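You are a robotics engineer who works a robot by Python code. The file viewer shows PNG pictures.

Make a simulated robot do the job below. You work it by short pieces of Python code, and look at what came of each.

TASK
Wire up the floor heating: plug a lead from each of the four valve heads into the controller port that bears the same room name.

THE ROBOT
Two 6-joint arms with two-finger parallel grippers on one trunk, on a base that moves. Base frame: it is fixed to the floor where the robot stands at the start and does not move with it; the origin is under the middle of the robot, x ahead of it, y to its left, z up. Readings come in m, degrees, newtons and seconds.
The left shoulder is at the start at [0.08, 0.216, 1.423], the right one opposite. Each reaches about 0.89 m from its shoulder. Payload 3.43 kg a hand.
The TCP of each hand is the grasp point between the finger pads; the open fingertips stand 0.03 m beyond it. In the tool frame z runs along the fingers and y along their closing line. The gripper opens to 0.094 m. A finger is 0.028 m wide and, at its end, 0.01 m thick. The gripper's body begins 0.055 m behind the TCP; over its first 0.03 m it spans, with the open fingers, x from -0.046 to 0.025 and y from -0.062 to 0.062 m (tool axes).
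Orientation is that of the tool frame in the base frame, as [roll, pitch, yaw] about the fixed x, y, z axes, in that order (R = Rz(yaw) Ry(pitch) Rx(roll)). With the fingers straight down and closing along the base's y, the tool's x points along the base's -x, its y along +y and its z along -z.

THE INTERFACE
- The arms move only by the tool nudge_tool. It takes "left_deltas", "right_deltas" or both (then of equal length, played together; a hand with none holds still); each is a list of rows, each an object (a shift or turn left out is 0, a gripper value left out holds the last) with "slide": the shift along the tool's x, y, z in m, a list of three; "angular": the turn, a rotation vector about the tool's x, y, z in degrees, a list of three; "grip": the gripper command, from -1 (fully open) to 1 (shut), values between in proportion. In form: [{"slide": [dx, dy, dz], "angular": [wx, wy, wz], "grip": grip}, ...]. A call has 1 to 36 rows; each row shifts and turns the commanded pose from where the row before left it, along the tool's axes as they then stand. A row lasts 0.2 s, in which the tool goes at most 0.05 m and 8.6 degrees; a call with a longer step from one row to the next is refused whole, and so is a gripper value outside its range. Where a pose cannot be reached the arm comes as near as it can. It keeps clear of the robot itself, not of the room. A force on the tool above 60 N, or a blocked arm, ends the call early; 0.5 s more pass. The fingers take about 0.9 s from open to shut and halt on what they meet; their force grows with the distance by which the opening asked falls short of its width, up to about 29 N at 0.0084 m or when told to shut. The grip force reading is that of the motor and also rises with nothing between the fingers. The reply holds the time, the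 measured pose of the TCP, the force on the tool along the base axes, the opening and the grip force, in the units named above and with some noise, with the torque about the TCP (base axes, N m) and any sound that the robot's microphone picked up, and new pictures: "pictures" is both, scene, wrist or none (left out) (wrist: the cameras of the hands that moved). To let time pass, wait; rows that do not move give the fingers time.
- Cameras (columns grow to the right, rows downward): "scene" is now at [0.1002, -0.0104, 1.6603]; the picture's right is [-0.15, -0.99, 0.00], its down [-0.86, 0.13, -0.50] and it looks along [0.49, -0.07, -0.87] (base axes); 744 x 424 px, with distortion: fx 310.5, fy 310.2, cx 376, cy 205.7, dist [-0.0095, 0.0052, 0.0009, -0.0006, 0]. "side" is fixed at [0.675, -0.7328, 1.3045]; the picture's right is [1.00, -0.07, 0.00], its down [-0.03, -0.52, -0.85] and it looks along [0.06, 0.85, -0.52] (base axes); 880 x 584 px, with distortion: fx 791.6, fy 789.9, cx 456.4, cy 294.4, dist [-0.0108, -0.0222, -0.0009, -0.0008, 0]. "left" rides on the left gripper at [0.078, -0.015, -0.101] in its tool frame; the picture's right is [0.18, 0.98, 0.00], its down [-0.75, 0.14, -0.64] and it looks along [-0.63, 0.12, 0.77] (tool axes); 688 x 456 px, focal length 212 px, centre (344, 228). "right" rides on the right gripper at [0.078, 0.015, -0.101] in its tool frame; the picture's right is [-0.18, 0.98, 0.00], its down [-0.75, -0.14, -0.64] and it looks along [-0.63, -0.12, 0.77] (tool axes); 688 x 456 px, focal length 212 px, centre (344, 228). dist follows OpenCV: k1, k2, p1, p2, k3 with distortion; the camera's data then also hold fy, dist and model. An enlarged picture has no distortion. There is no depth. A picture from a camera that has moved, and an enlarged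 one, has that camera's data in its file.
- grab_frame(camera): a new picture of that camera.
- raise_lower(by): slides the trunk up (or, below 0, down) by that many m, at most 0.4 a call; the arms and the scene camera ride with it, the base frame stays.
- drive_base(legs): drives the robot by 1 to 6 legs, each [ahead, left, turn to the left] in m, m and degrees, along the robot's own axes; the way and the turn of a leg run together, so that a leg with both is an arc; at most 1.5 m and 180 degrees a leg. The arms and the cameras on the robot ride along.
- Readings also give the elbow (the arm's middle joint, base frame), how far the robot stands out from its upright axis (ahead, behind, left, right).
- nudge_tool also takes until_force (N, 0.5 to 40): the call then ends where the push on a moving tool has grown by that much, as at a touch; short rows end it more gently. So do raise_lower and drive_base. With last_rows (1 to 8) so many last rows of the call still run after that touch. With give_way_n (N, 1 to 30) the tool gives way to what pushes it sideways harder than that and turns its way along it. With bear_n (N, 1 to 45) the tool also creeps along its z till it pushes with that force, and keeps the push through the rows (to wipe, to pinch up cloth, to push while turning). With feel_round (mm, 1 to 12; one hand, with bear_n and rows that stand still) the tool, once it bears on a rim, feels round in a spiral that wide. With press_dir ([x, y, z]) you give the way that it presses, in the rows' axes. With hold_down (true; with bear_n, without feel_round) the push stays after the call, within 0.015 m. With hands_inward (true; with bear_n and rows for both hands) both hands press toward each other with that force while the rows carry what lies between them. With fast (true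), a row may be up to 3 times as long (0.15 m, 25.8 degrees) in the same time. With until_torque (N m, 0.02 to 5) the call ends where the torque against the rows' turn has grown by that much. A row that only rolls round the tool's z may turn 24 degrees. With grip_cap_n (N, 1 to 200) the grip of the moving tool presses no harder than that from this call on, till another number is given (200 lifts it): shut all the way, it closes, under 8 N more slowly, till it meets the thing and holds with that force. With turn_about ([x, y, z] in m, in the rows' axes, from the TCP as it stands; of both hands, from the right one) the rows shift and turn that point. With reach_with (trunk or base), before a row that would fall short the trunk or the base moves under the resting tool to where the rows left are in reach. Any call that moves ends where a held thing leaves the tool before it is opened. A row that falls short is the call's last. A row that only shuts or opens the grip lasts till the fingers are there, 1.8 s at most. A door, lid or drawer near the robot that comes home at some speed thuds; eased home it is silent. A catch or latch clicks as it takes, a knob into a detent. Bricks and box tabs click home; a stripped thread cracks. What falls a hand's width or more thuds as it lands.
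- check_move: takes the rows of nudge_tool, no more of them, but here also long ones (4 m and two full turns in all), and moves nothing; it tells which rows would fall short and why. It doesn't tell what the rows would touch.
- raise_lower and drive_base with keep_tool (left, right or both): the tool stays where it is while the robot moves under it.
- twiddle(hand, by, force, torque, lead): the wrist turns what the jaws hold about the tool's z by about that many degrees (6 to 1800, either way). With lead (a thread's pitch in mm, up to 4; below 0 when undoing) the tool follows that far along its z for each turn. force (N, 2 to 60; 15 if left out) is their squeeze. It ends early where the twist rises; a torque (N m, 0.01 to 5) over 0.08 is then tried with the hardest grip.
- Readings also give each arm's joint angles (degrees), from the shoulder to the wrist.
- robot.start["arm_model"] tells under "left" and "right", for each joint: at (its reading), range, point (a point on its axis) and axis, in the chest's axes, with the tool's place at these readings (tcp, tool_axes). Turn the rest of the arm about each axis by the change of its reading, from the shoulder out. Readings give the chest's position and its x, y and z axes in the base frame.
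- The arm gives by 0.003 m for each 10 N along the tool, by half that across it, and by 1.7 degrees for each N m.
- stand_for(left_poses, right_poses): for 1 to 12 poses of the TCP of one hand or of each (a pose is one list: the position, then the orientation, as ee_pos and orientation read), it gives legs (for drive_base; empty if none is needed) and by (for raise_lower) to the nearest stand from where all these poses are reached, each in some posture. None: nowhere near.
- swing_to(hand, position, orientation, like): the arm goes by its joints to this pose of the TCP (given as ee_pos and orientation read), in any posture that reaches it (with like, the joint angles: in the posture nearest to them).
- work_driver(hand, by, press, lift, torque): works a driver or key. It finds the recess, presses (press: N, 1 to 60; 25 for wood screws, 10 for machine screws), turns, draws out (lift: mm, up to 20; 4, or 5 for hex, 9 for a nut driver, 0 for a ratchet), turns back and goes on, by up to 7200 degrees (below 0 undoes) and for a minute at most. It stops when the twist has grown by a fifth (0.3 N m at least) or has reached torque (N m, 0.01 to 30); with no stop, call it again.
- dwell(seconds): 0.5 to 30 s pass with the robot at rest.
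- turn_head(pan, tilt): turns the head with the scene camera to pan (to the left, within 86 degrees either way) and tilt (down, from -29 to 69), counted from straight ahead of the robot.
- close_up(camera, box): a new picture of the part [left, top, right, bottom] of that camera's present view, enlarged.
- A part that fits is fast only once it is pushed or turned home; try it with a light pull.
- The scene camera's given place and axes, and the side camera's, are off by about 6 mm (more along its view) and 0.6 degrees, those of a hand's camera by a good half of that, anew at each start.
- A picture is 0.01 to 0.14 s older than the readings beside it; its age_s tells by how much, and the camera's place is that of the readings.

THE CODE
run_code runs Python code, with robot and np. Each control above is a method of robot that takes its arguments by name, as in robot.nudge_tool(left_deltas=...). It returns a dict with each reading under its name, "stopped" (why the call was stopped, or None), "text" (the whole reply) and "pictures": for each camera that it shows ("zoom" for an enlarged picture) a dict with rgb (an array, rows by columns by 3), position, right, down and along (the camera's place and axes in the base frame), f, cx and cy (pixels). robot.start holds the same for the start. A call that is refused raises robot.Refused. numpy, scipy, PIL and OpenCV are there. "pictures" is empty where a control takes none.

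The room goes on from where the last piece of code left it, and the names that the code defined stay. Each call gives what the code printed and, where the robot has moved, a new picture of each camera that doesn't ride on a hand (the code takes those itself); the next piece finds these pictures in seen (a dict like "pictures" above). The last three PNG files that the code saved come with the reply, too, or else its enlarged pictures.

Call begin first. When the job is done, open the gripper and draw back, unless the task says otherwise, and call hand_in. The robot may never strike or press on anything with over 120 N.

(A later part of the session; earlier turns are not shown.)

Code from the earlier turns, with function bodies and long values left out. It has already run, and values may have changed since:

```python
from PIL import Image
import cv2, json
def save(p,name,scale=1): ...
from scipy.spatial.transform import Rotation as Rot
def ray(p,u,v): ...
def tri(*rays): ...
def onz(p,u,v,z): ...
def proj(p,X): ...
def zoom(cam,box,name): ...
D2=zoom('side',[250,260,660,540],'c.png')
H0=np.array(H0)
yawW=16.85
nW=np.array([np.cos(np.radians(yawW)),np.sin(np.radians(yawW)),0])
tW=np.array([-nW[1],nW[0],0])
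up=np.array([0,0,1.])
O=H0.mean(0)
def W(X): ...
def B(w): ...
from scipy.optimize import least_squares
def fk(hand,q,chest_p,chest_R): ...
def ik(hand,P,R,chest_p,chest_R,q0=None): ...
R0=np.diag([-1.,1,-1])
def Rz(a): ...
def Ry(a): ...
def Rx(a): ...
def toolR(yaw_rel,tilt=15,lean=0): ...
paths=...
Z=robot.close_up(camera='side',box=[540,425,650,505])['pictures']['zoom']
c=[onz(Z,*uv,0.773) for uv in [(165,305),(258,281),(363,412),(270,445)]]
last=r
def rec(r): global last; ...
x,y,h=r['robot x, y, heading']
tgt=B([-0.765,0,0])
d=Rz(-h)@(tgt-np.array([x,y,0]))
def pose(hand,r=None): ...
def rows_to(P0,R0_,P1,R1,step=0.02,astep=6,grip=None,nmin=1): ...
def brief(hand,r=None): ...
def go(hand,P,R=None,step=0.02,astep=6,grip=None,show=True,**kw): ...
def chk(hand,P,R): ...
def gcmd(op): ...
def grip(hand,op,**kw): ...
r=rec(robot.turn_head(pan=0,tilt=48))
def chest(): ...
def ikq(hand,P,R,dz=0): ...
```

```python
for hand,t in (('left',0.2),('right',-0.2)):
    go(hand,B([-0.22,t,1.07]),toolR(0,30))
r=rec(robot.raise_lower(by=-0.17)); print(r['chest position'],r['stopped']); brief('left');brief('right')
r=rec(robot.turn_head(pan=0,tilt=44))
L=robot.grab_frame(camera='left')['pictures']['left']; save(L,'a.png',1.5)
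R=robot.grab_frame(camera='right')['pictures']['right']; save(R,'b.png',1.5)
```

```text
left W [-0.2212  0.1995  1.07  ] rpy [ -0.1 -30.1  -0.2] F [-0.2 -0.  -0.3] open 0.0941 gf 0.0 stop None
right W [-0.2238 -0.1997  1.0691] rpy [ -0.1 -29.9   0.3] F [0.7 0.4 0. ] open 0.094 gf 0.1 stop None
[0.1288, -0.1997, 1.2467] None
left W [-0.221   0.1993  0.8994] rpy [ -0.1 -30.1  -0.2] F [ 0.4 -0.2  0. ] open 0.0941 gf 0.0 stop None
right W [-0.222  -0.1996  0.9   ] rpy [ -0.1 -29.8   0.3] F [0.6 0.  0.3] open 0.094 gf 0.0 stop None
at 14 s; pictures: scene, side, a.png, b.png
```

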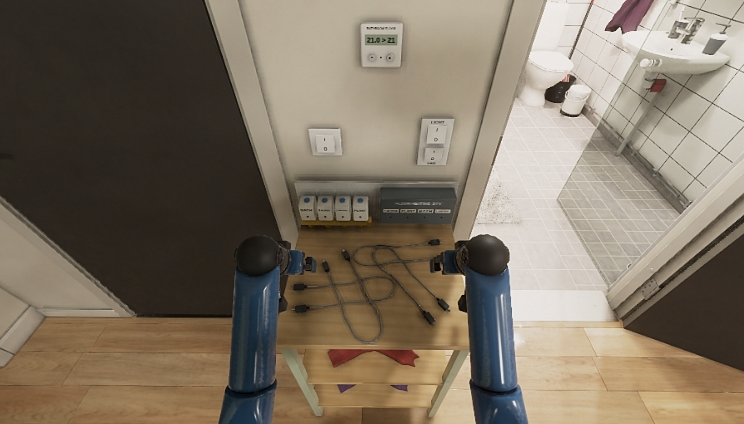

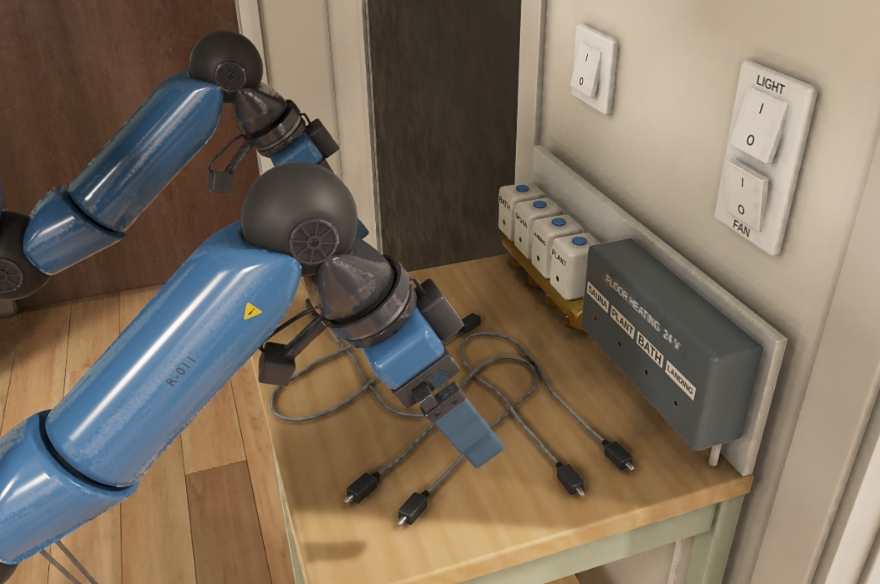

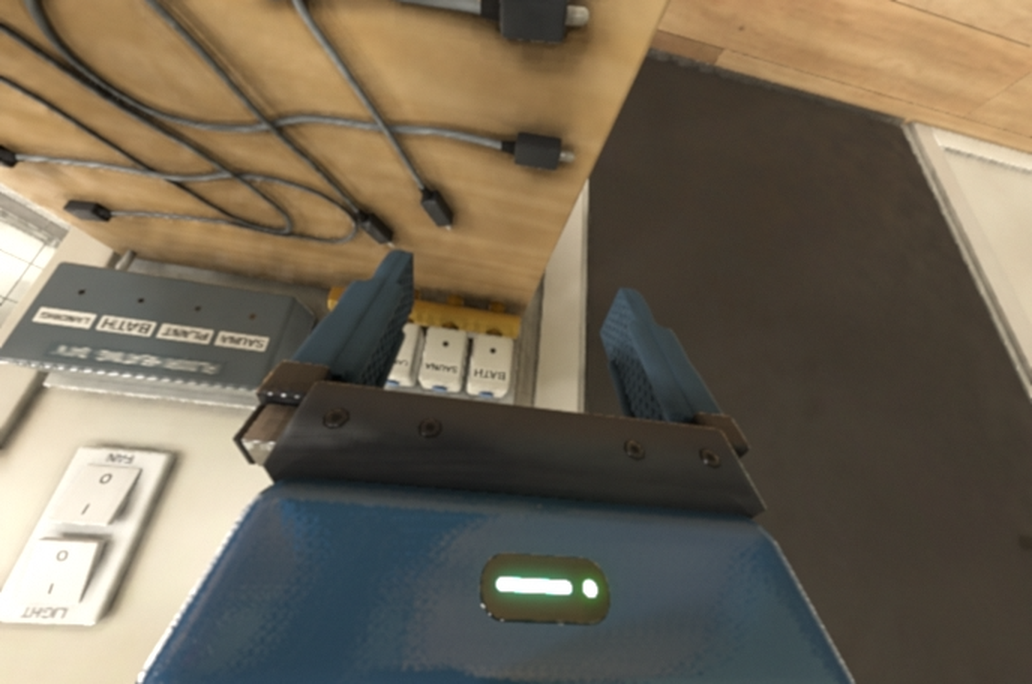

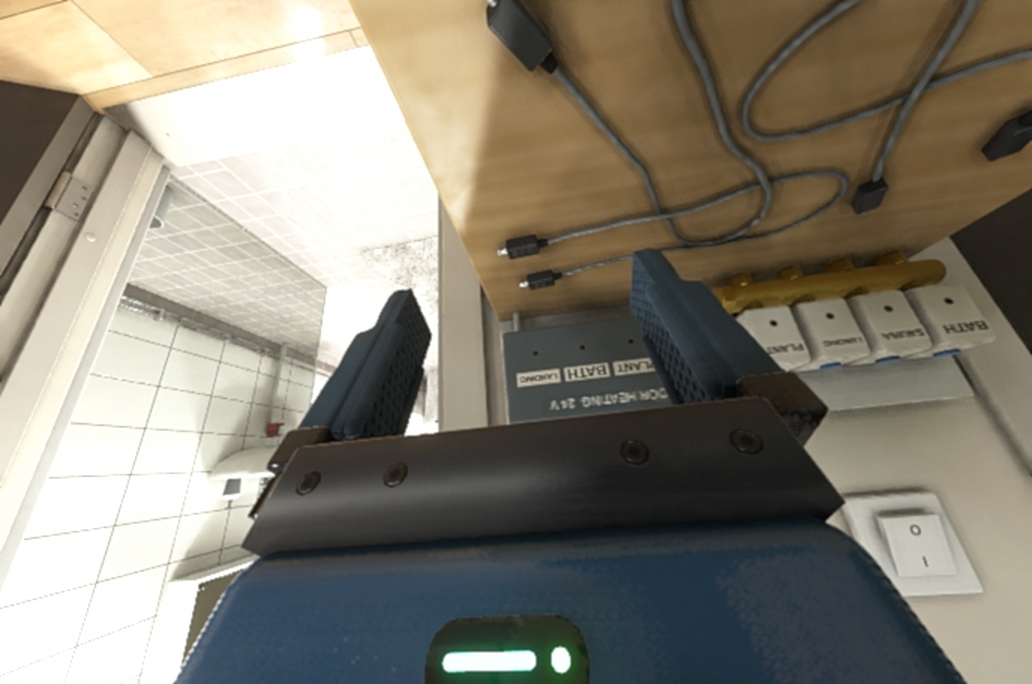

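```python
from scipy import ndimage as ndi
def czoom(cam,uv,half=None,r=False):
    w,h={'left':(688,456),'right':(688,456),'side':(880,584),'scene':(744,424)}[cam]
    hw=half or w/12; hh=hw*h/w
    u=np.clip(uv[0],hw,w-hw); v=np.clip(uv[1],hh,h-hh)
    rr=robot.close_up(camera=cam,box=[int(round(u-hw)),int(round(v-hh)),int(round(u+hw)),int(round(v+hh))])
    return rr['pictures']['zoom']
def findhole(Z,X,search=0.012):
    uv=proj(Z,X); dist=(np.array(X)-Z['position'])@Z['along']; s=Z['f']/dist
    g=Z['rgb'].astype(float).mean(2); rad=0.0028*s
    lg=np.log(g+8)
    d=ndi.gaussian_filter(lg,rad*0.65)-ndi.gaussian_filter(lg,rad*1.4)
    yy,xx=np.mgrid[:g.shape[0],:g.shape[1]]
    m=np.hypot(xx-uv[0],yy-uv[1])<search*s
    if not m.any(): return None
    dd=np.where(m,d,9); y,x=np.unravel_index(dd.argmin(),d.shape)
    rr=np.hypot(xx-x,yy-y); gs=ndi.gaussian_filter(g,1)
    bg=np.median(gs[(rr>rad*1.7)&(rr<rad*2.3)]); lo=gs[rr<rad*.5].mean()
    b=(gs<(bg+lo)/2)&(rr<rad*2); lab,n=ndi.label(b)
    if lab[y,x]==0: return None
    b=ndi.binary_fill_holes(lab==lab[y,x])
    return np.array([xx[b].mean(),yy[b].mean()]),np.sqrt(b.sum()/np.pi)/s,lo/bg
OBS=[];tiles=[]
def observe(hand,HH,idx=range(8)):
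    full=robot.grab_frame(camera=hand)['pictures'][hand]
    for i in idx:
        uv=proj(full,HH[i])
        if not(20<uv[0]<668 and 20<uv[1]<262): continue
        Z=czoom(hand,uv); f=findhole(Z,HH[i])
        if f is None: continue
        c,rad,con=f
        OBS.append(dict(cam=hand,i=i,uv=c,rad=rad,con=con,p={k:v for k,v in Z.items() if k!='rgb'},pose=pose(hand)))
        im=np.pad(Z['rgb'],((50,50),(50,50),(0,0))); x,y=int(round(c[0])),int(round(c[1]))
        t=im[y:y+100,x:x+100].copy(); cv2.circle(t,(50,50),1,(255,0,0),-1); cv2.putText(t,'%d:%d'%(len(OBS)-1,i),(2,12),0,0.4,(0,255,0),1); tiles.append(t)
def montage(tiles,name,nc=12):
    h,w=tiles[0].shape[:2]; nr=(len(tiles)+nc-1)//nc
    M=np.zeros((nr*h,nc*w,3),np.uint8)
    for k,t in enumerate(tiles): M[k//nc*h:k//nc*h+h,k%nc*w:k%nc*w+w]=t
    Image.fromarray(M).save(name)
P_=[(-0.15,0.15,0.89,0,30),(-0.08,0.18,0.87,0,15),(-0.08,0.10,0.87,0,15),(-0.09,0.06,0.86,-30,30),(-0.09,0.08,0.87,30,25),(-0.07,0.13,0.85,0,35)]
for hand,s in (('left',1),('right',-1)):
    for n,t,z,yw,tl in P_:
        go(hand,B([n,s*t,z]),toolR(s*yw,tl)); rec(robot.dwell(seconds=0.5)); observe(hand,H0)
    go(hand,B([-0.22,s*0.24,0.92]),toolR(0,30))
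montage(tiles,'a.png')
print([(k,o['i'],round(o['rad']*1000,1),round(o['con'],2)) for k,o in enumerate(OBS)])
```

```text
left W [-0.1499  0.1505  0.8923] rpy [ -0.1 -29.9  -0. ] F [ 0.7  0.5 -0.4] open 0.0941 gf 0.0 stop None
left W [-0.0796  0.1787  0.872 ] rpy [ -0.2 -15.3   0.1] F [-0.6 -0.  -0.4] open 0.0941 gf 0.0 stop None
left W [-0.081   0.1029  0.8681] rpy [  0.3 -14.8   0. ] F [-0.1  0.6  0.5] open 0.0941 gf 0.0 stop None
left W [-0.0903  0.0586  0.8584] rpy [  0.3 -30.1 -30.2] F [0.3 0.2 0.5] open 0.0941 gf 0.1 stop None
left W [-0.0894  0.0787  0.872 ] rpy [ -0.3 -24.9  30. ] F [ 0.   0.4 -0.4] open 0.0941 gf 0.1 stop None
left W [-0.0703  0.1326  0.8493] rpy [  0.1 -35.   -0.3] F [-0.3 -0.3 -0.6] open 0.0941 gf 0.0 stop None
left W [-0.2207  0.2375  0.921 ] rpy [  0.1 -29.8   0.1] F [0.2 1.2 0.3] open 0.0941 gf 0.0 stop None
right W [-0.151  -0.1496  0.8891] rpy [ -0.2 -30.2  -0. ] F [-0.8 -0.4 -0.2] open 0.094 gf 0.0 stop None
right W [-0.0789 -0.1784  0.87  ] rpy [  0.3 -14.5  -0.4] F [ 0.3 -0.8 -0.3] open 0.094 gf 0.1 stop None
right W [-0.0808 -0.1026  0.8709] rpy [  0.1 -15.1   0.2] F [ 0.4  0.2 -0.4] open 0.094 gf 0.1 stop None
right W [-0.0901 -0.0591  0.8592] rpy [ -0.2 -29.9  30.1] F [ 0.  -0.2  0.5] open 0.094 gf 0.1 stop None
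right W [-0.0882 -0.0807  0.87  ] rpy [  0.2 -25.  -30.3] F [-0.4  0.2  0.6] open 0.094 gf 0.2 stop None
right W [-0.0693 -0.1278  0.8498] rpy [ -0.2 -35.1  -0.2] F [-0.1 -1.2  0.2] open 0.094 gf 0.1 stop None
right W [-0.2222 -0.2427  0.9176] rpy [  0.2 -30.1   0. ] F [-0.7  0.1  0.1] open 0.094 gf 0.0 stop None
[(0, 0, np.float64(3.2), np.float64(0.33)), (1, 1, np.float64(3.2), np.float64(0.22)), (2, 2, np.float64(3.3), np.float64(0.21)), (3, 3, np.float64(3.7), np.float64(0.79)), (4, 4, np.float64(3.0), np.float64(0.55)), (5, 5, np.float64(3.0), np.float64(0.48)), (6, 6, np.float64(3.1), np.float64(0.37)), (7, 7, np.float64(3.1), np.float64(0.3)), (8, 0, np.float64(3.0), np.float64(0.22)), (9, 1, np.float64(3.1), np.float64(0.17)), (10, 2, np.float64(3.6), np.float64(0.78)), (11, 3, np.float64(3.2), np.float64(0.2)), (12, 4, np.float64(2.9), np.float64(0.53)), (13, 0, np.float64(3.3), np.float64(0.49)), (14, 1, np.float64(3.0), np.float64(0.21)), (15, 2, np.float64(3.1), np.float64(0.22)), (16, 3, np.float64(3.8), np.float64(0.18)), (17, 4, np.float64(2.9), np.float64(0.48)), (18, 5, np.float64(3.0), np.float64(0.44)), (19, 6, np.float64(3.0), np.float64(0.28)), (20, 0, np.float64(3.6), np.float64(0.28)), (21, 1, np.float64(3.3), np.float64(0.09)), (22, 2, np.float64(3.3), np.float64(0.68)), (23, 3, np.float64(3.2), np.float64(0.2)), (24, 4, np.float64(2.6), np.float64(0.61)), (25, 5, np.float64(2.9), np.float64(0.39)), (26, 6, np.float64(3.3), np.float64(0.69)), (27, 7, np.float64(3.4), np.float64(0.86)), (28, 0, np.float64(2.7), np.float64(0.13)), (29, 1, np.float64(2.9), np.float64(0.21)), (30, 2, np.float64(3.1), np.float64(0.2)), (31, 3, np.float64(4.7), np.float64(1.0)), (32, 4, np.float64(3.5), np.float64(0.44)), (33, 0, np.float64(3.7), np.float64(0.31)), (34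, 1, np.float64(3.2), np.float64(0.12)), (35, 2, np.float64(3.3), np.float64(0.22)), (36, 4, np.float64(3.1), np.float64(0.52)), (37, 5, np.float64(3.2), np.float64(0.41)), (38, 0, np.float64(3.5), np.float64(0.13)), (39, 1, np.float64(3.5), np.float64(0.12)), (40, 2, np.float64(3.5), np.float64(0.27)), (41, 3, np.float64(3.5), np.float64(0.18)), (42, 4, np.float64(1.8), np.float64(0.79)), (43, 5, np.float64(3.0), np.float64(0.48)), (44, 6, np.float64(2.9), np.float64(0.43)), (45, 7, np.float64(2.9), np.float64(0.36)), (46, 3, np.float64(3.4), np.float64(0.21)), (47, 4, np.float64(2.8), np.float64(0.88)), (48, 5, np.float64(3.0), np.float64(0.61)), (49, 6, np.float64(2.9), np.float64(0.39)), (50, 7, np.float64(2.9), np.float64(0.5)), (51, 1, np.float64(3.4), np.float64(0.11)), (52, 2, np.float64(3.3), np.float64(0.24)), (53, 3, np.float64(3.3), np.float64(0.24)), (54, 4, np.float64(2.9), np.float64(0.51)), (55, 5, np.float64(2.9), np.float64(0.36)), (56, 6, np.float64(2.9), np.float64(0.23)), (57, 7, np.float64(3.1), np.float64(0.47)), (58, 0, np.float64(3.8), np.float64(0.68)), (59, 1, np.float64(2.5), np.float64(0.54)), (60, 2, np.float64(3.0), np.float64(0.31)), (61, 3, np.float64(3.1), np.float64(0.09)), (62, 4, np.float64(3.0), np.float64(0.5)), (63, 5, np.float64(1.6), np.float64(0.56)), (64, 6, np.float64(3.4), np.float64(0.48)), (65, 7, np.float64(3.7), np.float64(0.35)), (66, 3, np.float64(3.9), np.float64(0.25)), (67, 4, np.float64(3.4), np.float64(0.86)), (68, 5, np.float64(2.8), np.float64(0.42)), (69, 6, np.float64(2.6), np.float64(0.35)), (70, 7, np.float64(2.4), np.float64(0.38)), (71, 2, np.float64(3.5), np.float64(0.11)), (72, 3, np.float64(3.6), np.float64(0.26)), (73, 4, np.float64(1.6), np.float64(0.68)), (74, 5, np.float64(3.1), np.float64(0.52)), (75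, 6, np.float64(3.0), np.float64(0.56)), (76, 7, np.float64(3.1), np.float64(0.5))]
at 46 s; pictures: scene, side, a.png
```

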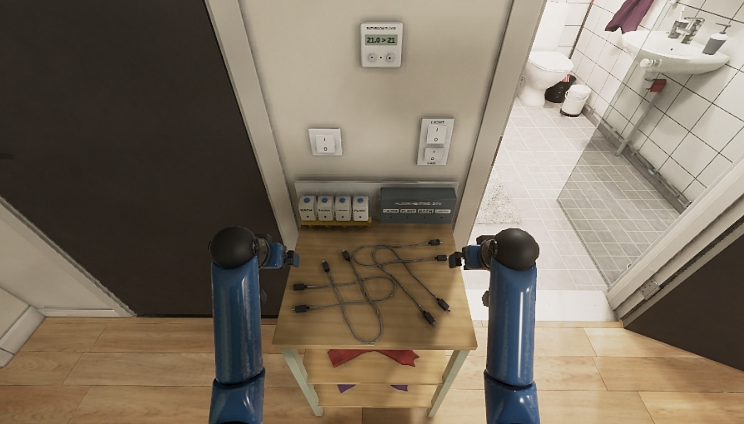

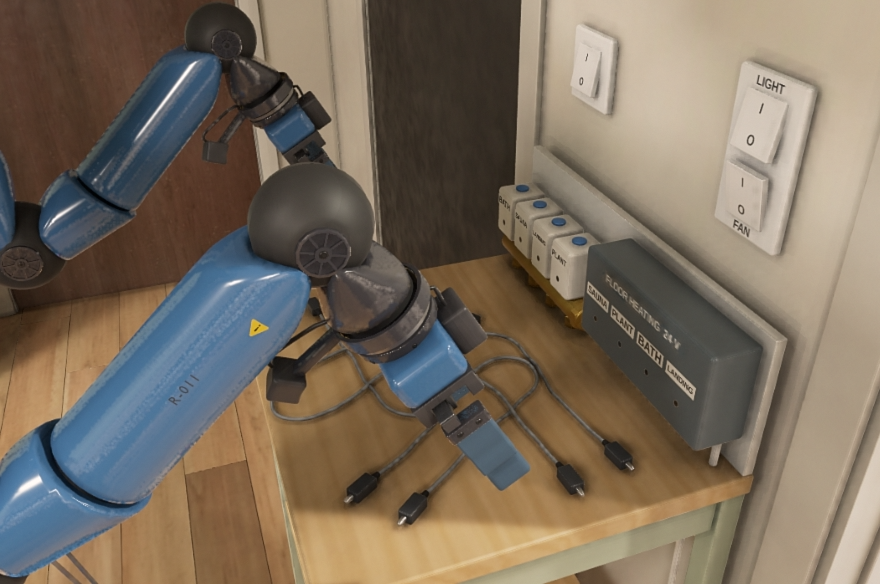

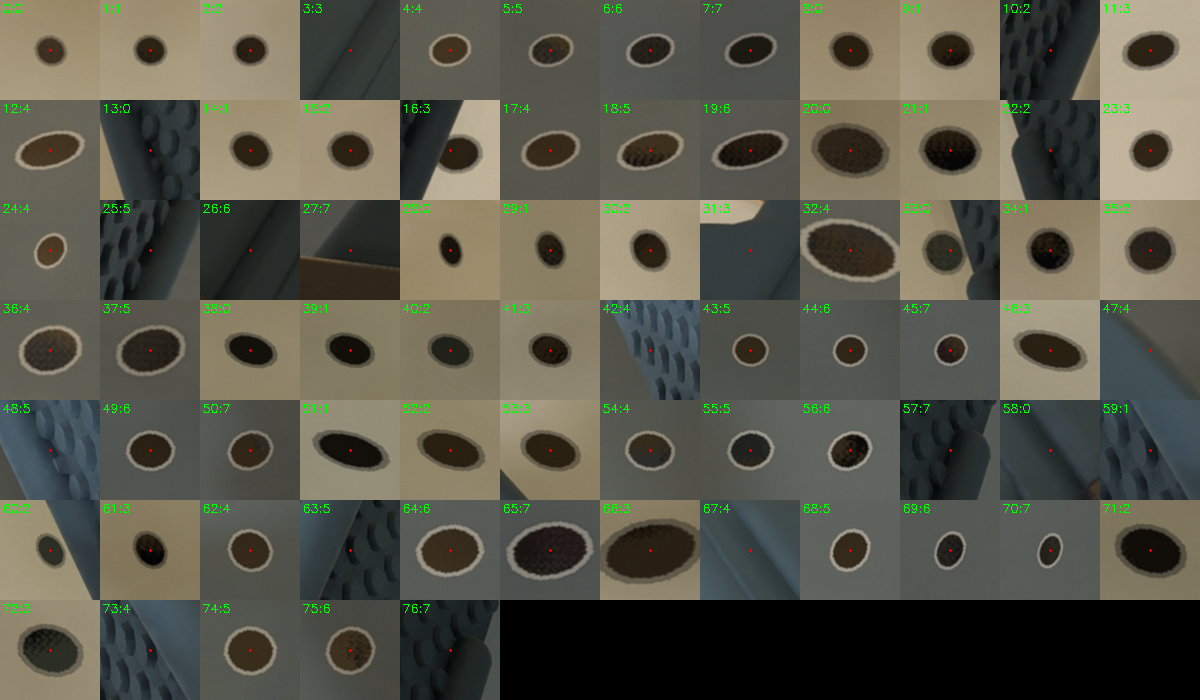

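```python
bad={3,10,13,16,22,25,26,27,31,42,47,48,57,58,59,63,67,73,76}
good=[o for k,o in enumerate(OBS) if k not in bad]
def corr(p,c):
    A=np.array([p['right'],p['down'],p['along']],float).T
    U,_,Vt=np.linalg.svd(A);A=U@Vt
    A2=A@Rot.from_rotvec(c[3:6]).as_matrix(); q=dict(p)
    q['position']=np.array(p['position'])+A@c[:3]; q['right'],q['down'],q['along']=A2.T
    return q
def res(x,detail=False):
    H=x[:24].reshape(8,3); C={'left':x[24:30],'right':x[30:36]}; out=[]
    for o in good:
        q=corr(o['p'],C[o['cam']]); d=(H[o['i']]-q['position'])@q['along']
        out.append((proj(q,H[o['i']])-o['uv'])/q['f']*d*1000/0.3)
    if detail: return np.array(out)*0.3
    pr=[np.r_[c[:3]/0.003,c[3:]/np.radians(0.35)] for c in C.values()]
    return np.r_[np.ravel(out),np.ravel(pr)]
s=least_squares(res,np.r_[H0.ravel(),np.zeros(12)],loss='soft_l1',x_scale=1e-3)
H=s.x[:24].reshape(8,3); CAL={'left':s.x[24:30],'right':s.x[30:36]}
for h in H: print(W(h))
for k,c in CAL.items(): print(k,c[:3]*1000,np.degrees(c[3:]))
e=res(s.x,True); print(np.sqrt((e**2).mean(0)),np.abs(e).max())
cov=np.linalg.inv(s.jac.T@s.jac); print(np.sqrt(np.diag(cov))*1000)
```

```text
[0.0087 0.2022 0.8311]
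[0.0076 0.148  0.8314]
[0.0063 0.0939 0.8317]
[0.0059 0.0398 0.8316]
[ 0.0045 -0.0532  0.8317]
[ 0.0039 -0.1055  0.8319]
[ 0.003  -0.1576  0.8319]
[ 0.0018 -0.2097  0.8319]
left [ 0.8139  0.9327 -1.3233] [ 0.4456 -0.2426  0.0771]
right [-3.0681 -0.9522  6.2763] [ 0.6322 -0.0779 -0.2778]
[0.8433 0.4561] 2.476484656141085
[0.6836 0.8338 1.1075 0.6265 0.7176 1.046  0.7463 0.7545 0.9907 0.5391
 0.6266 0.9058 0.6277 0.5944 0.9039 0.6038 0.6062 0.9963 0.7151 0.6206
 0.9835 0.8412 0.6615 1.0389 0.7082 0.9486 0.5241 2.5619 1.907  1.5214
 0.6318 0.9773 0.5053 2.3808 1.7425 1.609 ]
at 46 s; pictures: none, as the robot has not moved
```

```python
for o,ee in zip(good,e):
    P,R=o['pose']; p=o['p']
    print(o['cam'],o['i'],np.round(ee,2),'cam',W(p['position']),'intool',R.T@(p['position']-P),p['f'],p['cx'],p['cy'],np.round(o['uv'],1))
```

```text
left 0 [ 0.79 -0.34] cam [-0.2672  0.1346  0.94  ] intool [ 0.0767 -0.0145 -0.1013] 1270.5 197.4 228.0 [326.4 230.4]
left 1 [ 0.67 -0.26] cam [-0.2672  0.1346  0.94  ] intool [ 0.0767 -0.0145 -0.1013] 1270.5 424.8 263.9 [329.8 234. ]
left 2 [ 0.39 -0.23] cam [-0.2672  0.1346  0.94  ] intool [ 0.0767 -0.0145 -0.1013] 1270.5 664.1 299.8 [334.1 235.8]
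left 4 [ 0.39 -0.17] cam [-0.2672  0.1346  0.94  ] intool [ 0.0767 -0.0145 -0.1013] 1270.5 1370.0 407.5 [336.5 241.8]
left 5 [ 0.36 -0.01] cam [-0.2672  0.1346  0.94  ] intool [ 0.0767 -0.0145 -0.1013] 1270.5 1645.2 443.4 [337.5 238. ]
left 6 [ 0.23 -0.05] cam [-0.2672  0.1346  0.94  ] intool [ 0.0767 -0.0145 -0.1013] 1270.5 1932.4 485.3 [336. 238.]
left 7 [-0.1  -0.25] cam [-0.2672  0.1346  0.94  ] intool [ 0.0767 -0.0145 -0.1013] 1270.5 2058.0 533.1 [156.5 241.6]
left 0 [ 0.15 -0.02] cam [-0.1815  0.1642  0.9482] intool [ 0.0784 -0.0146 -0.1002] 1270.5 275.2 144.2 [326.5 238.4]
left 1 [ 0.03 -0.04] cam [-0.1815  0.1642  0.9482] intool [ 0.0784 -0.0146 -0.1002] 1270.5 586.3 192.1 [333.4 242. ]
left 3 [-0.1  -0.06] cam [-0.1815  0.1642  0.9482] intool [ 0.0784 -0.0146 -0.1002] 1274.2 1262.0 294.0 [336.2 246.2]
left 4 [ 0.1  -0.05] cam [-0.1815  0.1642  0.9482] intool [ 0.0784 -0.0146 -0.1002] 1274.2 1928.0 390.0 [347.7 246.6]
left 1 [0.01 0.1 ] cam [-0.1818  0.0872  0.9458] intool [ 0.0775 -0.0152 -0.101 ] 1274.2 146.0 108.0 [316.5 236.2]
left 2 [-0.17 -0.03] cam [-0.1818  0.0872  0.9458] intool [ 0.0775 -0.0152 -0.101 ] 1270.5 454.7 150.2 [325.  237.3]
left 4 [-0.37 -0.03] cam [-0.1818  0.0872  0.9458] intool [ 0.0775 -0.0152 -0.101 ] 1270.5 1388.0 281.8 [334.3 242.8]
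left 5 [-0.53  0.08] cam [-0.1818  0.0872  0.9458] intool [ 0.0775 -0.0152 -0.101 ] 1270.5 1758.9 329.7 [333.9 240.2]
left 6 [-0.71 -0.05] cam [-0.1818  0.0872  0.9458] intool [ 0.0775 -0.0152 -0.101 ] 1270.5 2058.0 383.5 [234.6 239.7]
left 0 [-0.49 -0.86] cam [-0.1996  0.106   0.9071] intool [ 0.0777 -0.0134 -0.1016] 1274.2 -976.0 234.0 [286.9 234.8]
left 1 [-0.31 -0.62] cam [-0.1996  0.106   0.9071] intool [ 0.0777 -0.0134 -0.1016] 1274.2 -490.0 222.0 [308.8 237.2]
left 3 [-0.17 -0.18] cam [-0.1996  0.106   0.9071] intool [ 0.0777 -0.0134 -0.1016] 1274.2 224.0 204.0 [326.3 240.1]
left 4 [0.16 0.13] cam [-0.1996  0.106   0.9071] intool [ 0.0777 -0.0134 -0.1016] 1270.5 670.1 186.1 [336.1 235.2]
left 0 [0.86 0.46] cam [-0.1797  0.0116  0.9304] intool [ 0.0766 -0.0135 -0.1004] 1274.2 146.0 90.0 [308.2 220.8]
left 1 [0.77 0.29] cam [-0.1797  0.0116  0.9304] intool [ 0.0766 -0.0135 -0.1004] 1270.5 335.0 168.2 [309.2 223.8]
left 2 [0.71 0.13] cam [-0.1797  0.0116  0.9304] intool [ 0.0766 -0.0135 -0.1004] 1270.5 574.3 263.9 [310.6 224.1]
left 4 [ 0.89 -0.2 ] cam [-0.1797  0.0116  0.9304] intool [ 0.0766 -0.0135 -0.1004] 1274.2 1718.0 738.0 [294.5 234.9]
left 0 [-1.99  0.66] cam [-0.1925  0.1184  0.8862] intool [ 0.0793 -0.0146 -0.1005] 1270.5 -23.9 162.2 [324.7 215.4]
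left 1 [-1.02  0.48] cam [-0.1925  0.1184  0.8862] intool [ 0.0793 -0.0146 -0.1005] 1270.5 293.1 210.1 [327.7 220.2]
left 2 [-1.14  0.49] cam [-0.1925  0.1184  0.8862] intool [ 0.0793 -0.0146 -0.1005] 1270.5 634.2 257.9 [339.1 220.2]
left 4 [-0.46  0.4 ] cam [-0.1925  0.1184  0.8862] intool [ 0.0793 -0.0146 -0.1005] 1270.5 1669.1 419.4 [347.7 233.1]
left 5 [-0.13  0.59] cam [-0.1925  0.1184  0.8862] intool [ 0.0793 -0.0146 -0.1005] 1270.5 2058.0 485.3 [320.5 238.1]
right 0 [-0.05  0.14] cam [-0.2682 -0.1354  0.9366] intool [ 0.0768  0.014  -0.1003] 1270.5 -1370.0 515.2 [534.5 260.7]
right 1 [0.42 0.11] cam [-0.2682 -0.1354  0.9366] intool [ 0.0768  0.014  -0.1003] 1274.2 -1258.0 468.0 [339.5 254.6]
right 2 [0.79 0.02] cam [-0.2682 -0.1354  0.9366] intool [ 0.0768  0.014  -0.1003] 1270.5 -957.2 425.4 [338.2 252.4]
right 3 [0.39 0.02] cam [-0.2682 -0.1354  0.9366] intool [ 0.0768  0.014  -0.1003] 1270.5 -670.1 395.5 [340.6 260.7]
right 5 [ 0.2  -0.07] cam [-0.2682 -0.1354  0.9366] intool [ 0.0768  0.014  -0.1003] 1274.2 26.0 300.0 [331.1 259.7]
right 6 [ 0.09 -0.19] cam [-0.2682 -0.1354  0.9366] intool [ 0.0768  0.014  -0.1003] 1270.5 257.3 263.9 [326.9 255.1]
right 7 [-0.01 -0.45] cam [-0.2682 -0.1354  0.9366] intool [ 0.0768  0.014  -0.1003] 1270.5 478.6 234.0 [322.3 255.5]
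right 3 [0.09 0.94] cam [-0.1797 -0.1654  0.9477] intool [ 0.0776  0.0129 -0.1003] 1270.5 -1238.4 371.6 [347.8 266.3]
right 6 [0.2  0.79] cam [-0.1797 -0.1654  0.9477] intool [ 0.0776  0.0129 -0.1003] 1270.5 89.7 192.1 [322.2 262.3]
right 7 [0.21 0.49] cam [-0.1797 -0.1654  0.9477] intool [ 0.0776  0.0129 -0.1003] 1270.5 394.9 150.2 [314. 261.]
right 1 [-1.76  0.07] cam [-0.1831 -0.0885  0.9492] intool [ 0.0779  0.0141 -0.1011] 1270.5 -1370.0 395.5 [423.3 271. ]
right 2 [-0.97 -0.1 ] cam [-0.1831 -0.0885  0.9492] intool [ 0.0779  0.0141 -0.1011] 1274.2 -1042.0 342.0 [351.4 267.6]
right 3 [-1.03 -0.05] cam [-0.1831 -0.0885  0.9492] intool [ 0.0779  0.0141 -0.1011] 1270.5 -658.1 299.8 [350.3 273.4]
right 4 [-0.3  -0.14] cam [-0.1831 -0.0885  0.9492] intool [ 0.0779  0.0141 -0.1011] 1270.5 -59.8 216.0 [339.6 265.2]
right 5 [-0.13 -0.01] cam [-0.1831 -0.0885  0.9492] intool [ 0.0779  0.0141 -0.1011] 1270.5 245.3 180.1 [328.1 268.7]
right 6 [ 0.05 -0.12] cam [-0.1831 -0.0885  0.9492] intool [ 0.0779  0.0141 -0.1011] 1274.2 536.0 138.0 [317.7 264.5]
right 2 [0.46 1.27] cam [-0.1997 -0.1049  0.9069] intool [ 0.078   0.015  -0.0994] 1270.5 -185.5 168.2 [332.4 242.3]
right 3 [-0.03  1.03] cam [-0.1997 -0.1049  0.9069] intool [ 0.078   0.015  -0.0994] 1274.2 26.0 180.0 [331.7 245.8]
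right 4 [-0.06  0.78] cam [-0.1997 -0.1049  0.9069] intool [ 0.078   0.015  -0.0994] 1270.5 472.6 204.1 [316.9 250. ]
right 6 [-0.2   0.52] cam [-0.1997 -0.1049  0.9069] intool [ 0.078   0.015  -0.0994] 1270.5 1166.6 228.0 [281.7 243.4]
right 7 [-0.22  0.21] cam [-0.1997 -0.1049  0.9069] intool [ 0.078   0.015  -0.0994] 1270.5 1627.3 251.9 [243.4 246. ]
right 3 [ 1.69 -1.57] cam [-0.1788 -0.0126  0.9283] intool [ 0.0759  0.0134 -0.1001] 1270.5 -1041.0 730.5 [342.4 298.4]
right 5 [ 1.14 -0.54] cam [-0.1788 -0.0126  0.9283] intool [ 0.0759  0.0134 -0.1001] 1270.5 107.7 269.9 [337.6 268.8]
right 6 [ 0.88 -0.29] cam [-0.1788 -0.0126  0.9283] intool [ 0.0759  0.0134 -0.1001] 1270.5 341.0 180.1 [335.6 267.1]
right 7 [ 0.52 -0.11] cam [-0.1788 -0.0126  0.9283] intool [ 0.0759  0.0134 -0.1001] 1270.5 526.5 108.3 [333.5 265.2]
right 2 [-2.42 -0.31] cam [-0.1904 -0.1135  0.8888] intool [ 0.0775  0.0149 -0.1018] 1270.5 -1364.0 485.3 [358.3 258.5]
right 3 [-2.48 -0.22] cam [-0.1904 -0.1135  0.8888] intool [ 0.0775  0.0149 -0.1018] 1270.5 -927.3 431.4 [357.5 263.6]
right 5 [-1.74 -0.18] cam [-0.1904 -0.1135  0.8888] intool [ 0.0775  0.0149 -0.1018] 1270.5 95.7 287.8 [335.  262.3]
right 6 [-1.52 -0.22] cam [-0.1904 -0.1135  0.8888] intool [ 0.0775  0.0149 -0.1018] 1270.5 424.8 240.0 [328.4 260.1]
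at 46 s; pictures: none, as the robot has not moved
```

```python
for k in range(8):
    r=rec(robot.dwell(seconds=0.5)); P,R=pose('left')
    full=robot.grab_frame(camera='left'); p=full['pictures']['left']
    Z=czoom('left',proj(p,H[0])); f=findhole(Z,H[0])
    print(W(P),r['left_orientation'],W(Z['position']),Z['along'],np.round((f[0]-[Z['cx'],Z['cy']])/Z['f']*300,2),r['robot x, y, heading'],r['chest position'],r['left_joint angles'])
print(full.keys()); print(full['text'])
```

```text
[-0.2208  0.2374  0.9211] [179.9, 29.8, -163.0] [-0.3377  0.2212  0.9694] [ 0.8525  0.3868 -0.3518] [-52.4  -12.37] [0.1273, -0.1982, 16.9] [0.1298, -0.2006, 1.2456] [4.0, 12.2, 0.0, 122.9, 1.8, -105.3, -2.8]
[-0.2208  0.2374  0.9211] [179.9, 29.8, -163.0] [-0.3377  0.2212  0.9694] [ 0.8525  0.3868 -0.3518] [-52.44 -12.35] [0.1273, -0.1982, 16.9] [0.1298, -0.2006, 1.2456] [4.0, 12.2, 0.0, 122.9, 1.8, -105.3, -2.8]
[-0.2208  0.2374  0.9211] [179.9, 29.8, -163.0] [-0.3377  0.2213  0.9694] [ 0.8525  0.3868 -0.3518] [-52.45 -12.36] [0.1273, -0.1982, 16.9] [0.1298, -0.2006, 1.2456] [4.0, 12.2, 0.0, 122.9, 1.8, -105.3, -2.8]
[-0.2208  0.2375  0.9211] [179.9, 29.8, -163.0] [-0.3377  0.2213  0.9694] [ 0.8525  0.3868 -0.3518] [-52.44 -12.34] [0.1273, -0.1982, 16.9] [0.1298, -0.2006, 1.2456] [4.0, 12.2, 0.0, 122.9, 1.8, -105.3, -2.8]
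[-0.2208  0.2375  0.9211] [179.9, 29.8, -163.0] [-0.3377  0.2213  0.9694] [ 0.8525  0.3868 -0.3518] [-52.45 -12.34] [0.1273, -0.1982, 16.9] [0.1298, -0.2006, 1.2456] [4.0, 12.2, 0.0, 122.9, 1.8, -105.3, -2.8]
[-0.2208  0.2375  0.9211] [179.9, 29.8, -163.0] [-0.3377  0.2213  0.9694] [ 0.8525  0.3868 -0.3518] [-52.45 -12.35] [0.1273, -0.1982, 16.9] [0.1298, -0.2006, 1.2456] [4.0, 12.2, 0.0, 122.9, 1.8, -105.3, -2.8]
[-0.2208  0.2375  0.9211] [179.9, 29.8, -163.0] [-0.3377  0.2213  0.9694] [ 0.8525  0.3868 -0.3518] [-52.46 -12.34] [0.1273, -0.1982, 16.9] [0.1298, -0.2006, 1.2456] [4.0, 12.2, 0.0, 122.9, 1.8, -105.3, -2.8]
[-0.2208  0.2375  0.9211] [179.9, 29.8, -163.0] [-0.3377  0.2213  0.9694] [ 0.8525  0.3868 -0.3518] [-52.45 -12.34] [0.1273, -0.1982, 16.9] [0.1298, -0.2006, 1.2456] [4.0, 12.2, 0.0, 122.9, 1.8, -105.3, -2.8]
dict_keys(['stopped', 'text', 'taken', 'pictures'])
taken
at 50 s; pictures: scene, side, 168_zoom.png, 171_zoom.png, 174_zoom.png
```

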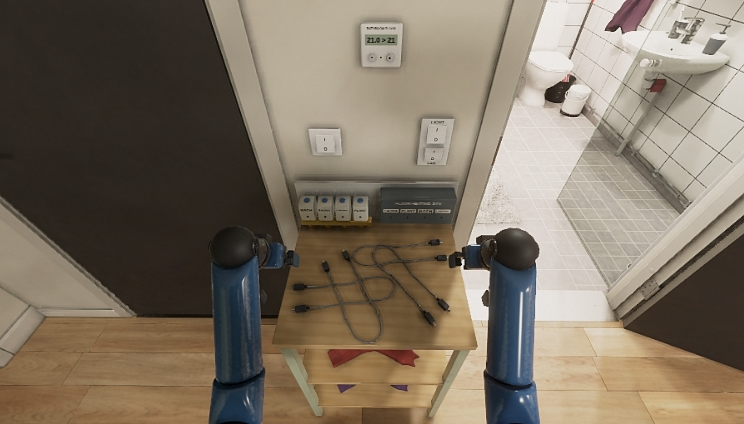

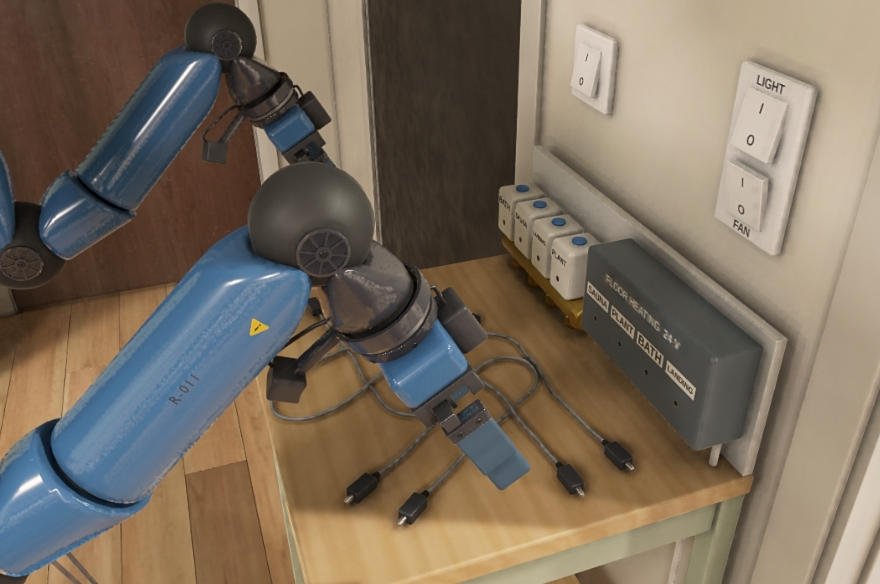

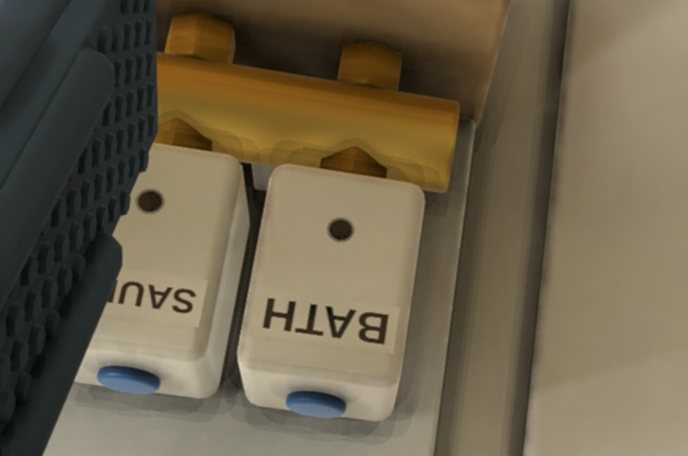

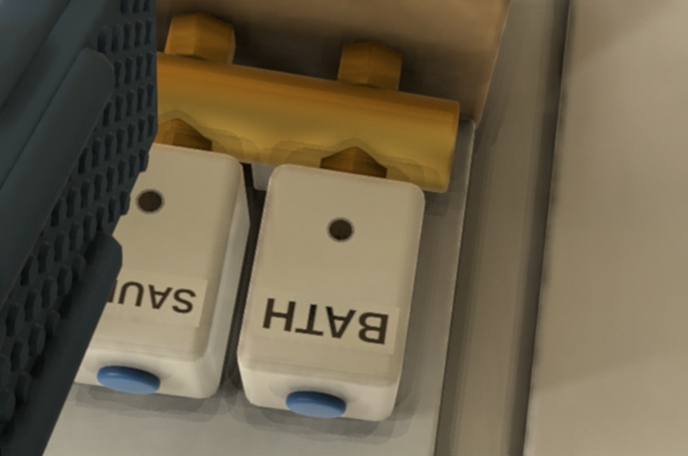

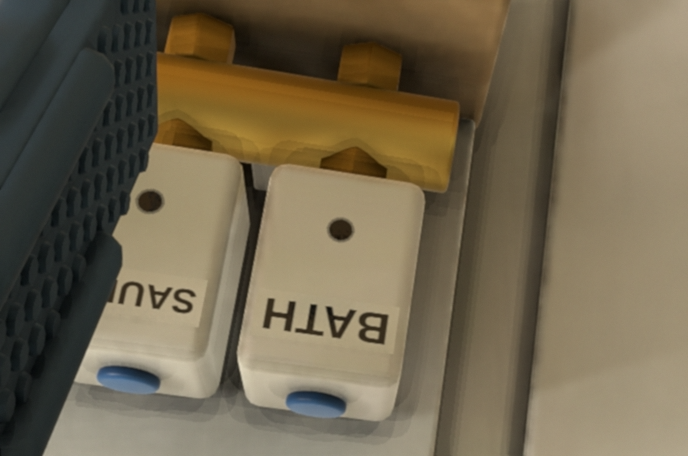

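```python
keys=sorted({tuple(np.round(o['p']['position'],3)) for o in good}); print(len(keys))
for o in good: o['k']=keys.index(tuple(np.round(o['p']['position'],3)))
def Hmodel(y):
    a=y[0]; n=np.array([np.cos(a),np.sin(a),0]); t=np.array([-n[1],n[0],0])
    ts=np.r_[y[3]-y[4]*np.arange(4),y[5]-y[6]*np.arange(4)]; ns=np.r_[[y[1]]*4,[y[7]]*4]
    return O+np.outer(ns,n)+np.outer(ts,t)+y[2]*up
def res2(x,detail=False):
    H=Hmodel(x[:8]); C={'left':x[8:14],'right':x[14:20]}; E=x[20:].reshape(-1,6); out=[]
    for o in good:
        q=corr(o['p'],C[o['cam']]+E[o['k']]); d=(H[o['i']]-q['position'])@q['along']
        out.append((proj(q,H[o['i']])-o['uv'])/q['f']*d*1000/0.12)
    if detail: return np.array(out)*0.12
    pr=[np.r_[c[:3]/0.003,c[3:]/np.radians(0.35)] for c in C.values()]
    return np.r_[np.ravel(out),np.ravel(pr),E[:,:3].ravel()/0.0007,E[:,3:].ravel()/np.radians(0.15)]
s=least_squares(res2,np.r_[np.radians(16),.005,.8317,.202,.054,-.053,.052,.005,np.zeros(12+6*len(keys))],loss='soft_l1',x_scale=1e-3)
print(np.degrees(s.x[0]),s.x[1:8]); CAL={'left':s.x[8:14],'right':s.x[14:20]}
for k,c in CAL.items(): print(k,c[:3]*1000,np.degrees(c[3:]))
e=res2(s.x,True); print(np.sqrt((e**2).mean(0)),np.abs(e).max()); print(s.x[20:].reshape(-1,6).std(0)*1000)
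print(np.sqrt(np.diag(np.linalg.inv(s.jac.T@s.jac)))[:20]*1000)
H=Hmodel(s.x[:8]); yawW=float(np.degrees(s.x[0])); nW=np.array([np.cos(s.x[0]),np.sin(s.x[0]),0]); tW=np.array([-nW[1],nW[0],0]); O=H.mean(0);O[2]=0
for h in H: print(W(h))
# side camera
sd=robot.grab_frame(camera='side')['pictures']['side']
SO=[];tiles=[]
for i in range(8):
    Z=czoom('side',proj(sd,H0[i])); c,rad,con=findhole(Z,H0[i],0.005); SO.append((Z,c))
    im=np.pad(Z['rgb'],((50,50),(50,50),(0,0))); x,y=int(round(c[0])),int(round(c[1])); t=im[y:y+100,x:x+100].copy(); cv2.circle(t,(50,50),1,(255,0,0),-1); tiles.append(t)
montage(tiles,'a.png')
def res3(c):
    out=[]
    for (Z,uv),h in zip(SO,H):
        q=corr(Z,c); out.append((proj(q,h)-uv)/q['f']*((h-q['position'])@q['along'])*1000/0.2)
    return np.r_[np.ravel(out),c[:3]/[.006,.006,.01],c[3:]/np.radians(.6)]
s3=least_squares(res3,np.zeros(6),x_scale=1e-3); CAL['side']=s3.x; print(s3.x[:3]*1000,np.degrees(s3.x[3:]),s3.fun[:16]*.2)
```

```text
12
16.01316524570807 [ 0.0045  0.8325  0.2019  0.0539 -0.0528  0.052   0.0044]
left [ 0.7585 -0.0618 -1.9838] [ 0.043  -0.2097  0.0979]
right [-2.7305 -2.4001  5.733 ] [ 0.1895 -0.0196 -0.1678]
[0.0637 0.0375] 0.372512246360283
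[0.4401 0.3537 0.6231 0.9423 1.4306 0.7678]
[3.3953 0.9658 1.6794 1.2963 0.2578 1.0735 0.25   0.9714 1.0319 1.6215
 1.2428 3.1571 2.9236 1.8006 1.0839 1.7029 1.2337 3.5397 2.8929 1.8668]
[0.     0.2068 0.8325]
[0.     0.1529 0.8325]
[0.     0.099  0.8325]
[0.     0.0451 0.8325]
[-0.     -0.0479  0.8325]
[-0.     -0.0999  0.8325]
[-0.     -0.152   0.8325]
[-0.     -0.204   0.8325]
[-1.0438 -0.1531 -6.0699] [-0.0965  0.4031  0.2597] [-0.0369  0.1206  0.0312 -0.0235  0.0253 -0.0797  0.0618 -0.0514 -0.1038
 -0.0394  0.0038  0.0012 -0.0163  0.0123  0.0338  0.0598]
at 50 s; pictures: a.png
```

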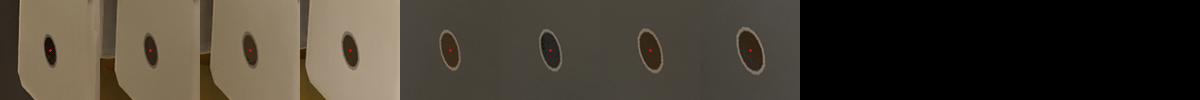

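```python
EST={h:pose(h) for h in ('left','right')}
def fuse(hand,Pp,Rp,r,K=0.3):
    Pm,Rm=pose(hand,r); dr=Rot.from_matrix(Rm@Rp.T).as_rotvec()
    if r['stopped'] or np.linalg.norm(Pm-Pp)>0.0045 or np.degrees(np.linalg.norm(dr))>1.5: K=1
    EST[hand]=(Pp+K*(Pm-Pp),Rot.from_rotvec(K*dr).as_matrix()@Rp)
def go(hand,P,R=None,step=0.02,astep=6,grip=None,show=True,K=0.3,**kw):
    P0,Rc=EST[hand]; R=Rc if R is None else R; P=np.array(P,float)
    rows=rows_to(P0,Rc,P,R,step,astep,grip)
    for i in range(0,len(rows),36):
        r=rec(robot.nudge_tool(**{hand+'_deltas':rows[i:i+36]},**kw))
        if r['stopped']: break
    fuse(hand,P,R,r,K)
    if show: brief(hand)
    if 'reach' in r['text'] or 'sound' in r['text'].lower() or 'click' in r['text']: print('  !',[l for l in r['text'].split('\n') if 'reach' in l or 'sound' in l.lower() or 'click' in l])
    return r
def rel(hand,d,**kw): return go(hand,EST[hand][0]+d[0]*nW+d[1]*tW+d[2]*up,**kw)
def cz(cam,X,half=None):
    full=corr(robot.grab_frame(camera=cam)['pictures'][cam],CAL[cam])
    return corr(czoom(cam,proj(full,X),half),CAL[cam])
PL,PW,PIN=0.026,0.014,0.010
ZT=0.76
def plugpts(C,Rp):
    box=np.array([[a*PL/2,b*PW/2,c*PW/2] for a in(-1,1) for b in(-1,1) for c in(-1,1)])
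    ang=np.linspace(0,2*np.pi,16,endpoint=False)
    ring=lambda x,r: np.c_[np.full(16,x),r*np.cos(ang),r*np.sin(ang)]
    pin=np.r_[ring(PL/2,.0027),ring(PL/2+PIN-.002,.0027),ring(PL/2+PIN,.0015)]
    rl=np.r_[ring(-PL/2,.004),ring(-PL/2-.008,.0028)]
    return [C+p@Rp.T for p in (box,pin,rl)]
def draw(Z,C,Rp,name=None,im=None):
    im=Z['rgb'].copy() if im is None else im
    box,pin,rl=plugpts(C,Rp); q=[proj(Z,p) for p in box]
    for i in range(8):
        for j in range(i):
            if bin(i^j).count('1')==1: cv2.line(im,tuple(np.round(q[i]).astype(int).tolist()),tuple(np.round(q[j]).astype(int).tolist()),(0,255,0),1)
    for pts in (pin,rl):
        hh=cv2.convexHull(np.round([proj(Z,p) for p in pts]).astype(np.int32)); cv2.polylines(im,[hh],True,(255,0,0),1)
    if name: Image.fromarray(im).save(name)
    return im
def projN(p,X):
    X=X-p['position']; z=X@p['along']
    return np.c_[p['cx']+p['f']*(X@p['right'])/z,p['cy']+p['f']*(X@p['down'])/z]
def sil(Z,C,Rp):
    m=np.zeros(Z['rgb'].shape[:2],np.uint8); box,pin,rl=plugpts(C,Rp)
    for pts in (box,rl):
        cv2.fillConvexPoly(m,cv2.convexHull(np.round(projN(Z,pts)*16).astype(np.int32)),255,cv2.LINE_AA,4)
    return m/255.
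from scipy.optimize import minimize
def darkmask(Z,thr=None):
    a=ndi.gaussian_filter(Z['rgb'].astype(float),(1,1,0))
    return ((a[...,0]-a[...,2]<14)&(a.mean(2)<(thr or 80))).astype(float)
def fitflat(Z,w,yaw,zc=None):
    zc=zc or ZT+PW/2; M=darkmask(Z)*2-1
    f=lambda x: -(sil(Z,B([x[0]/1000,x[1]/1000,zc]),Rz(yawW+x[2]))*M).sum()
    x0=np.array([w[0]*1000,w[1]*1000,yaw]); 
    g=[(f(x0+[a,b,0]),a,b) for a in range(-12,13,3) for b in range(-12,13,3)]; _,a,b=min(g); x0=x0+[a,b,0]
    for k in range(2):
        s=minimize(f,x0,method='Nelder-Mead',options=dict(initial_simplex=np.r_[[x0],x0+np.diag([1.5,1.5,8])],xatol=.02,fatol=1)); x0=s.x
    return np.array([s.x[0]/1000,s.x[1]/1000,zc]),s.x[2]
def grasp_pose(w,yaw,tilt=15,back=0.005,clear=0.0015):
    h=0.03*np.cos(np.radians(tilt))+0.014*np.sin(np.radians(tilt))+clear
    fw=Rz(yawW+yaw)[:,0]; dz=h-PW/2
    return B(w)-fw*(back+dz*np.tan(np.radians(tilt)))+up*dz, toolR(yaw,tilt)
D2c=corr(D2,CAL['side'])
PLG={}
for k,uv,yw in [('A1',(777,402),-85),('A2',(677,452),-85),('B2',(352,513),-145),('B1',(247,468),-145),('C1',(468,129),33),('C2',(376,94),33),('D1',(243,64),88),('D2',(150,95),88)]:
    PLG[k]=fitflat(D2c,W(onz(D2c,*uv,0.767)),yw); print(k,PLG[k])
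im=D2c['rgb'].copy()
for k,(w,yw) in PLG.items(): draw(D2c,B(w),Rz(yawW+yw),im=im)
Image.fromarray(im).save('a.png')
P,R=grasp_pose(*PLG['C2']); print(ikq('left',P,R))
go('left',P+up*0.06,R,grip=gcmd(0.04))
Z=cz('left',B(PLG['C2'][0])); w,yw=fitflat(Z,*PLG['C2']); print(w,yw); draw(Z,B(w),Rz(yawW+yw),'b.png');
```

```text
A1 (array([-0.0444, -0.1861,  0.767 ]), np.float64(-84.55870022008364))
A2 (array([-0.1034, -0.1984,  0.767 ]), np.float64(-89.44488789071104))
B2 (array([-0.2536, -0.1824,  0.767 ]), np.float64(-138.96653186121162))
B1 (array([-0.2909, -0.1422,  0.767 ]), np.float64(-144.56522319496045))
C1 (array([-0.0972,  0.0845,  0.767 ]), np.float64(39.54100631121297))
C2 (array([-0.1374,  0.1432,  0.767 ]), np.float64(33.70680202964411))
D1 (array([-0.205 ,  0.2044,  0.767 ]), np.float64(84.04110963691821))
D2 (array([-0.2686,  0.1883,  0.767 ]), np.float64(88.96775295497437))
(array([-12,  27,   0,  80, -11, -96,  43]), np.float64(0.0))
left W [-0.1456  0.1373  0.8545] rpy [  0.  -15.   33.8] F [ 0.1  0.4 -0.8] open 0.0401 gf 0.0 stop None
[-0.1372  0.1425  0.767 ] 26.592766693262064
at 52 s; pictures: scene, side, a.png, b.png
```

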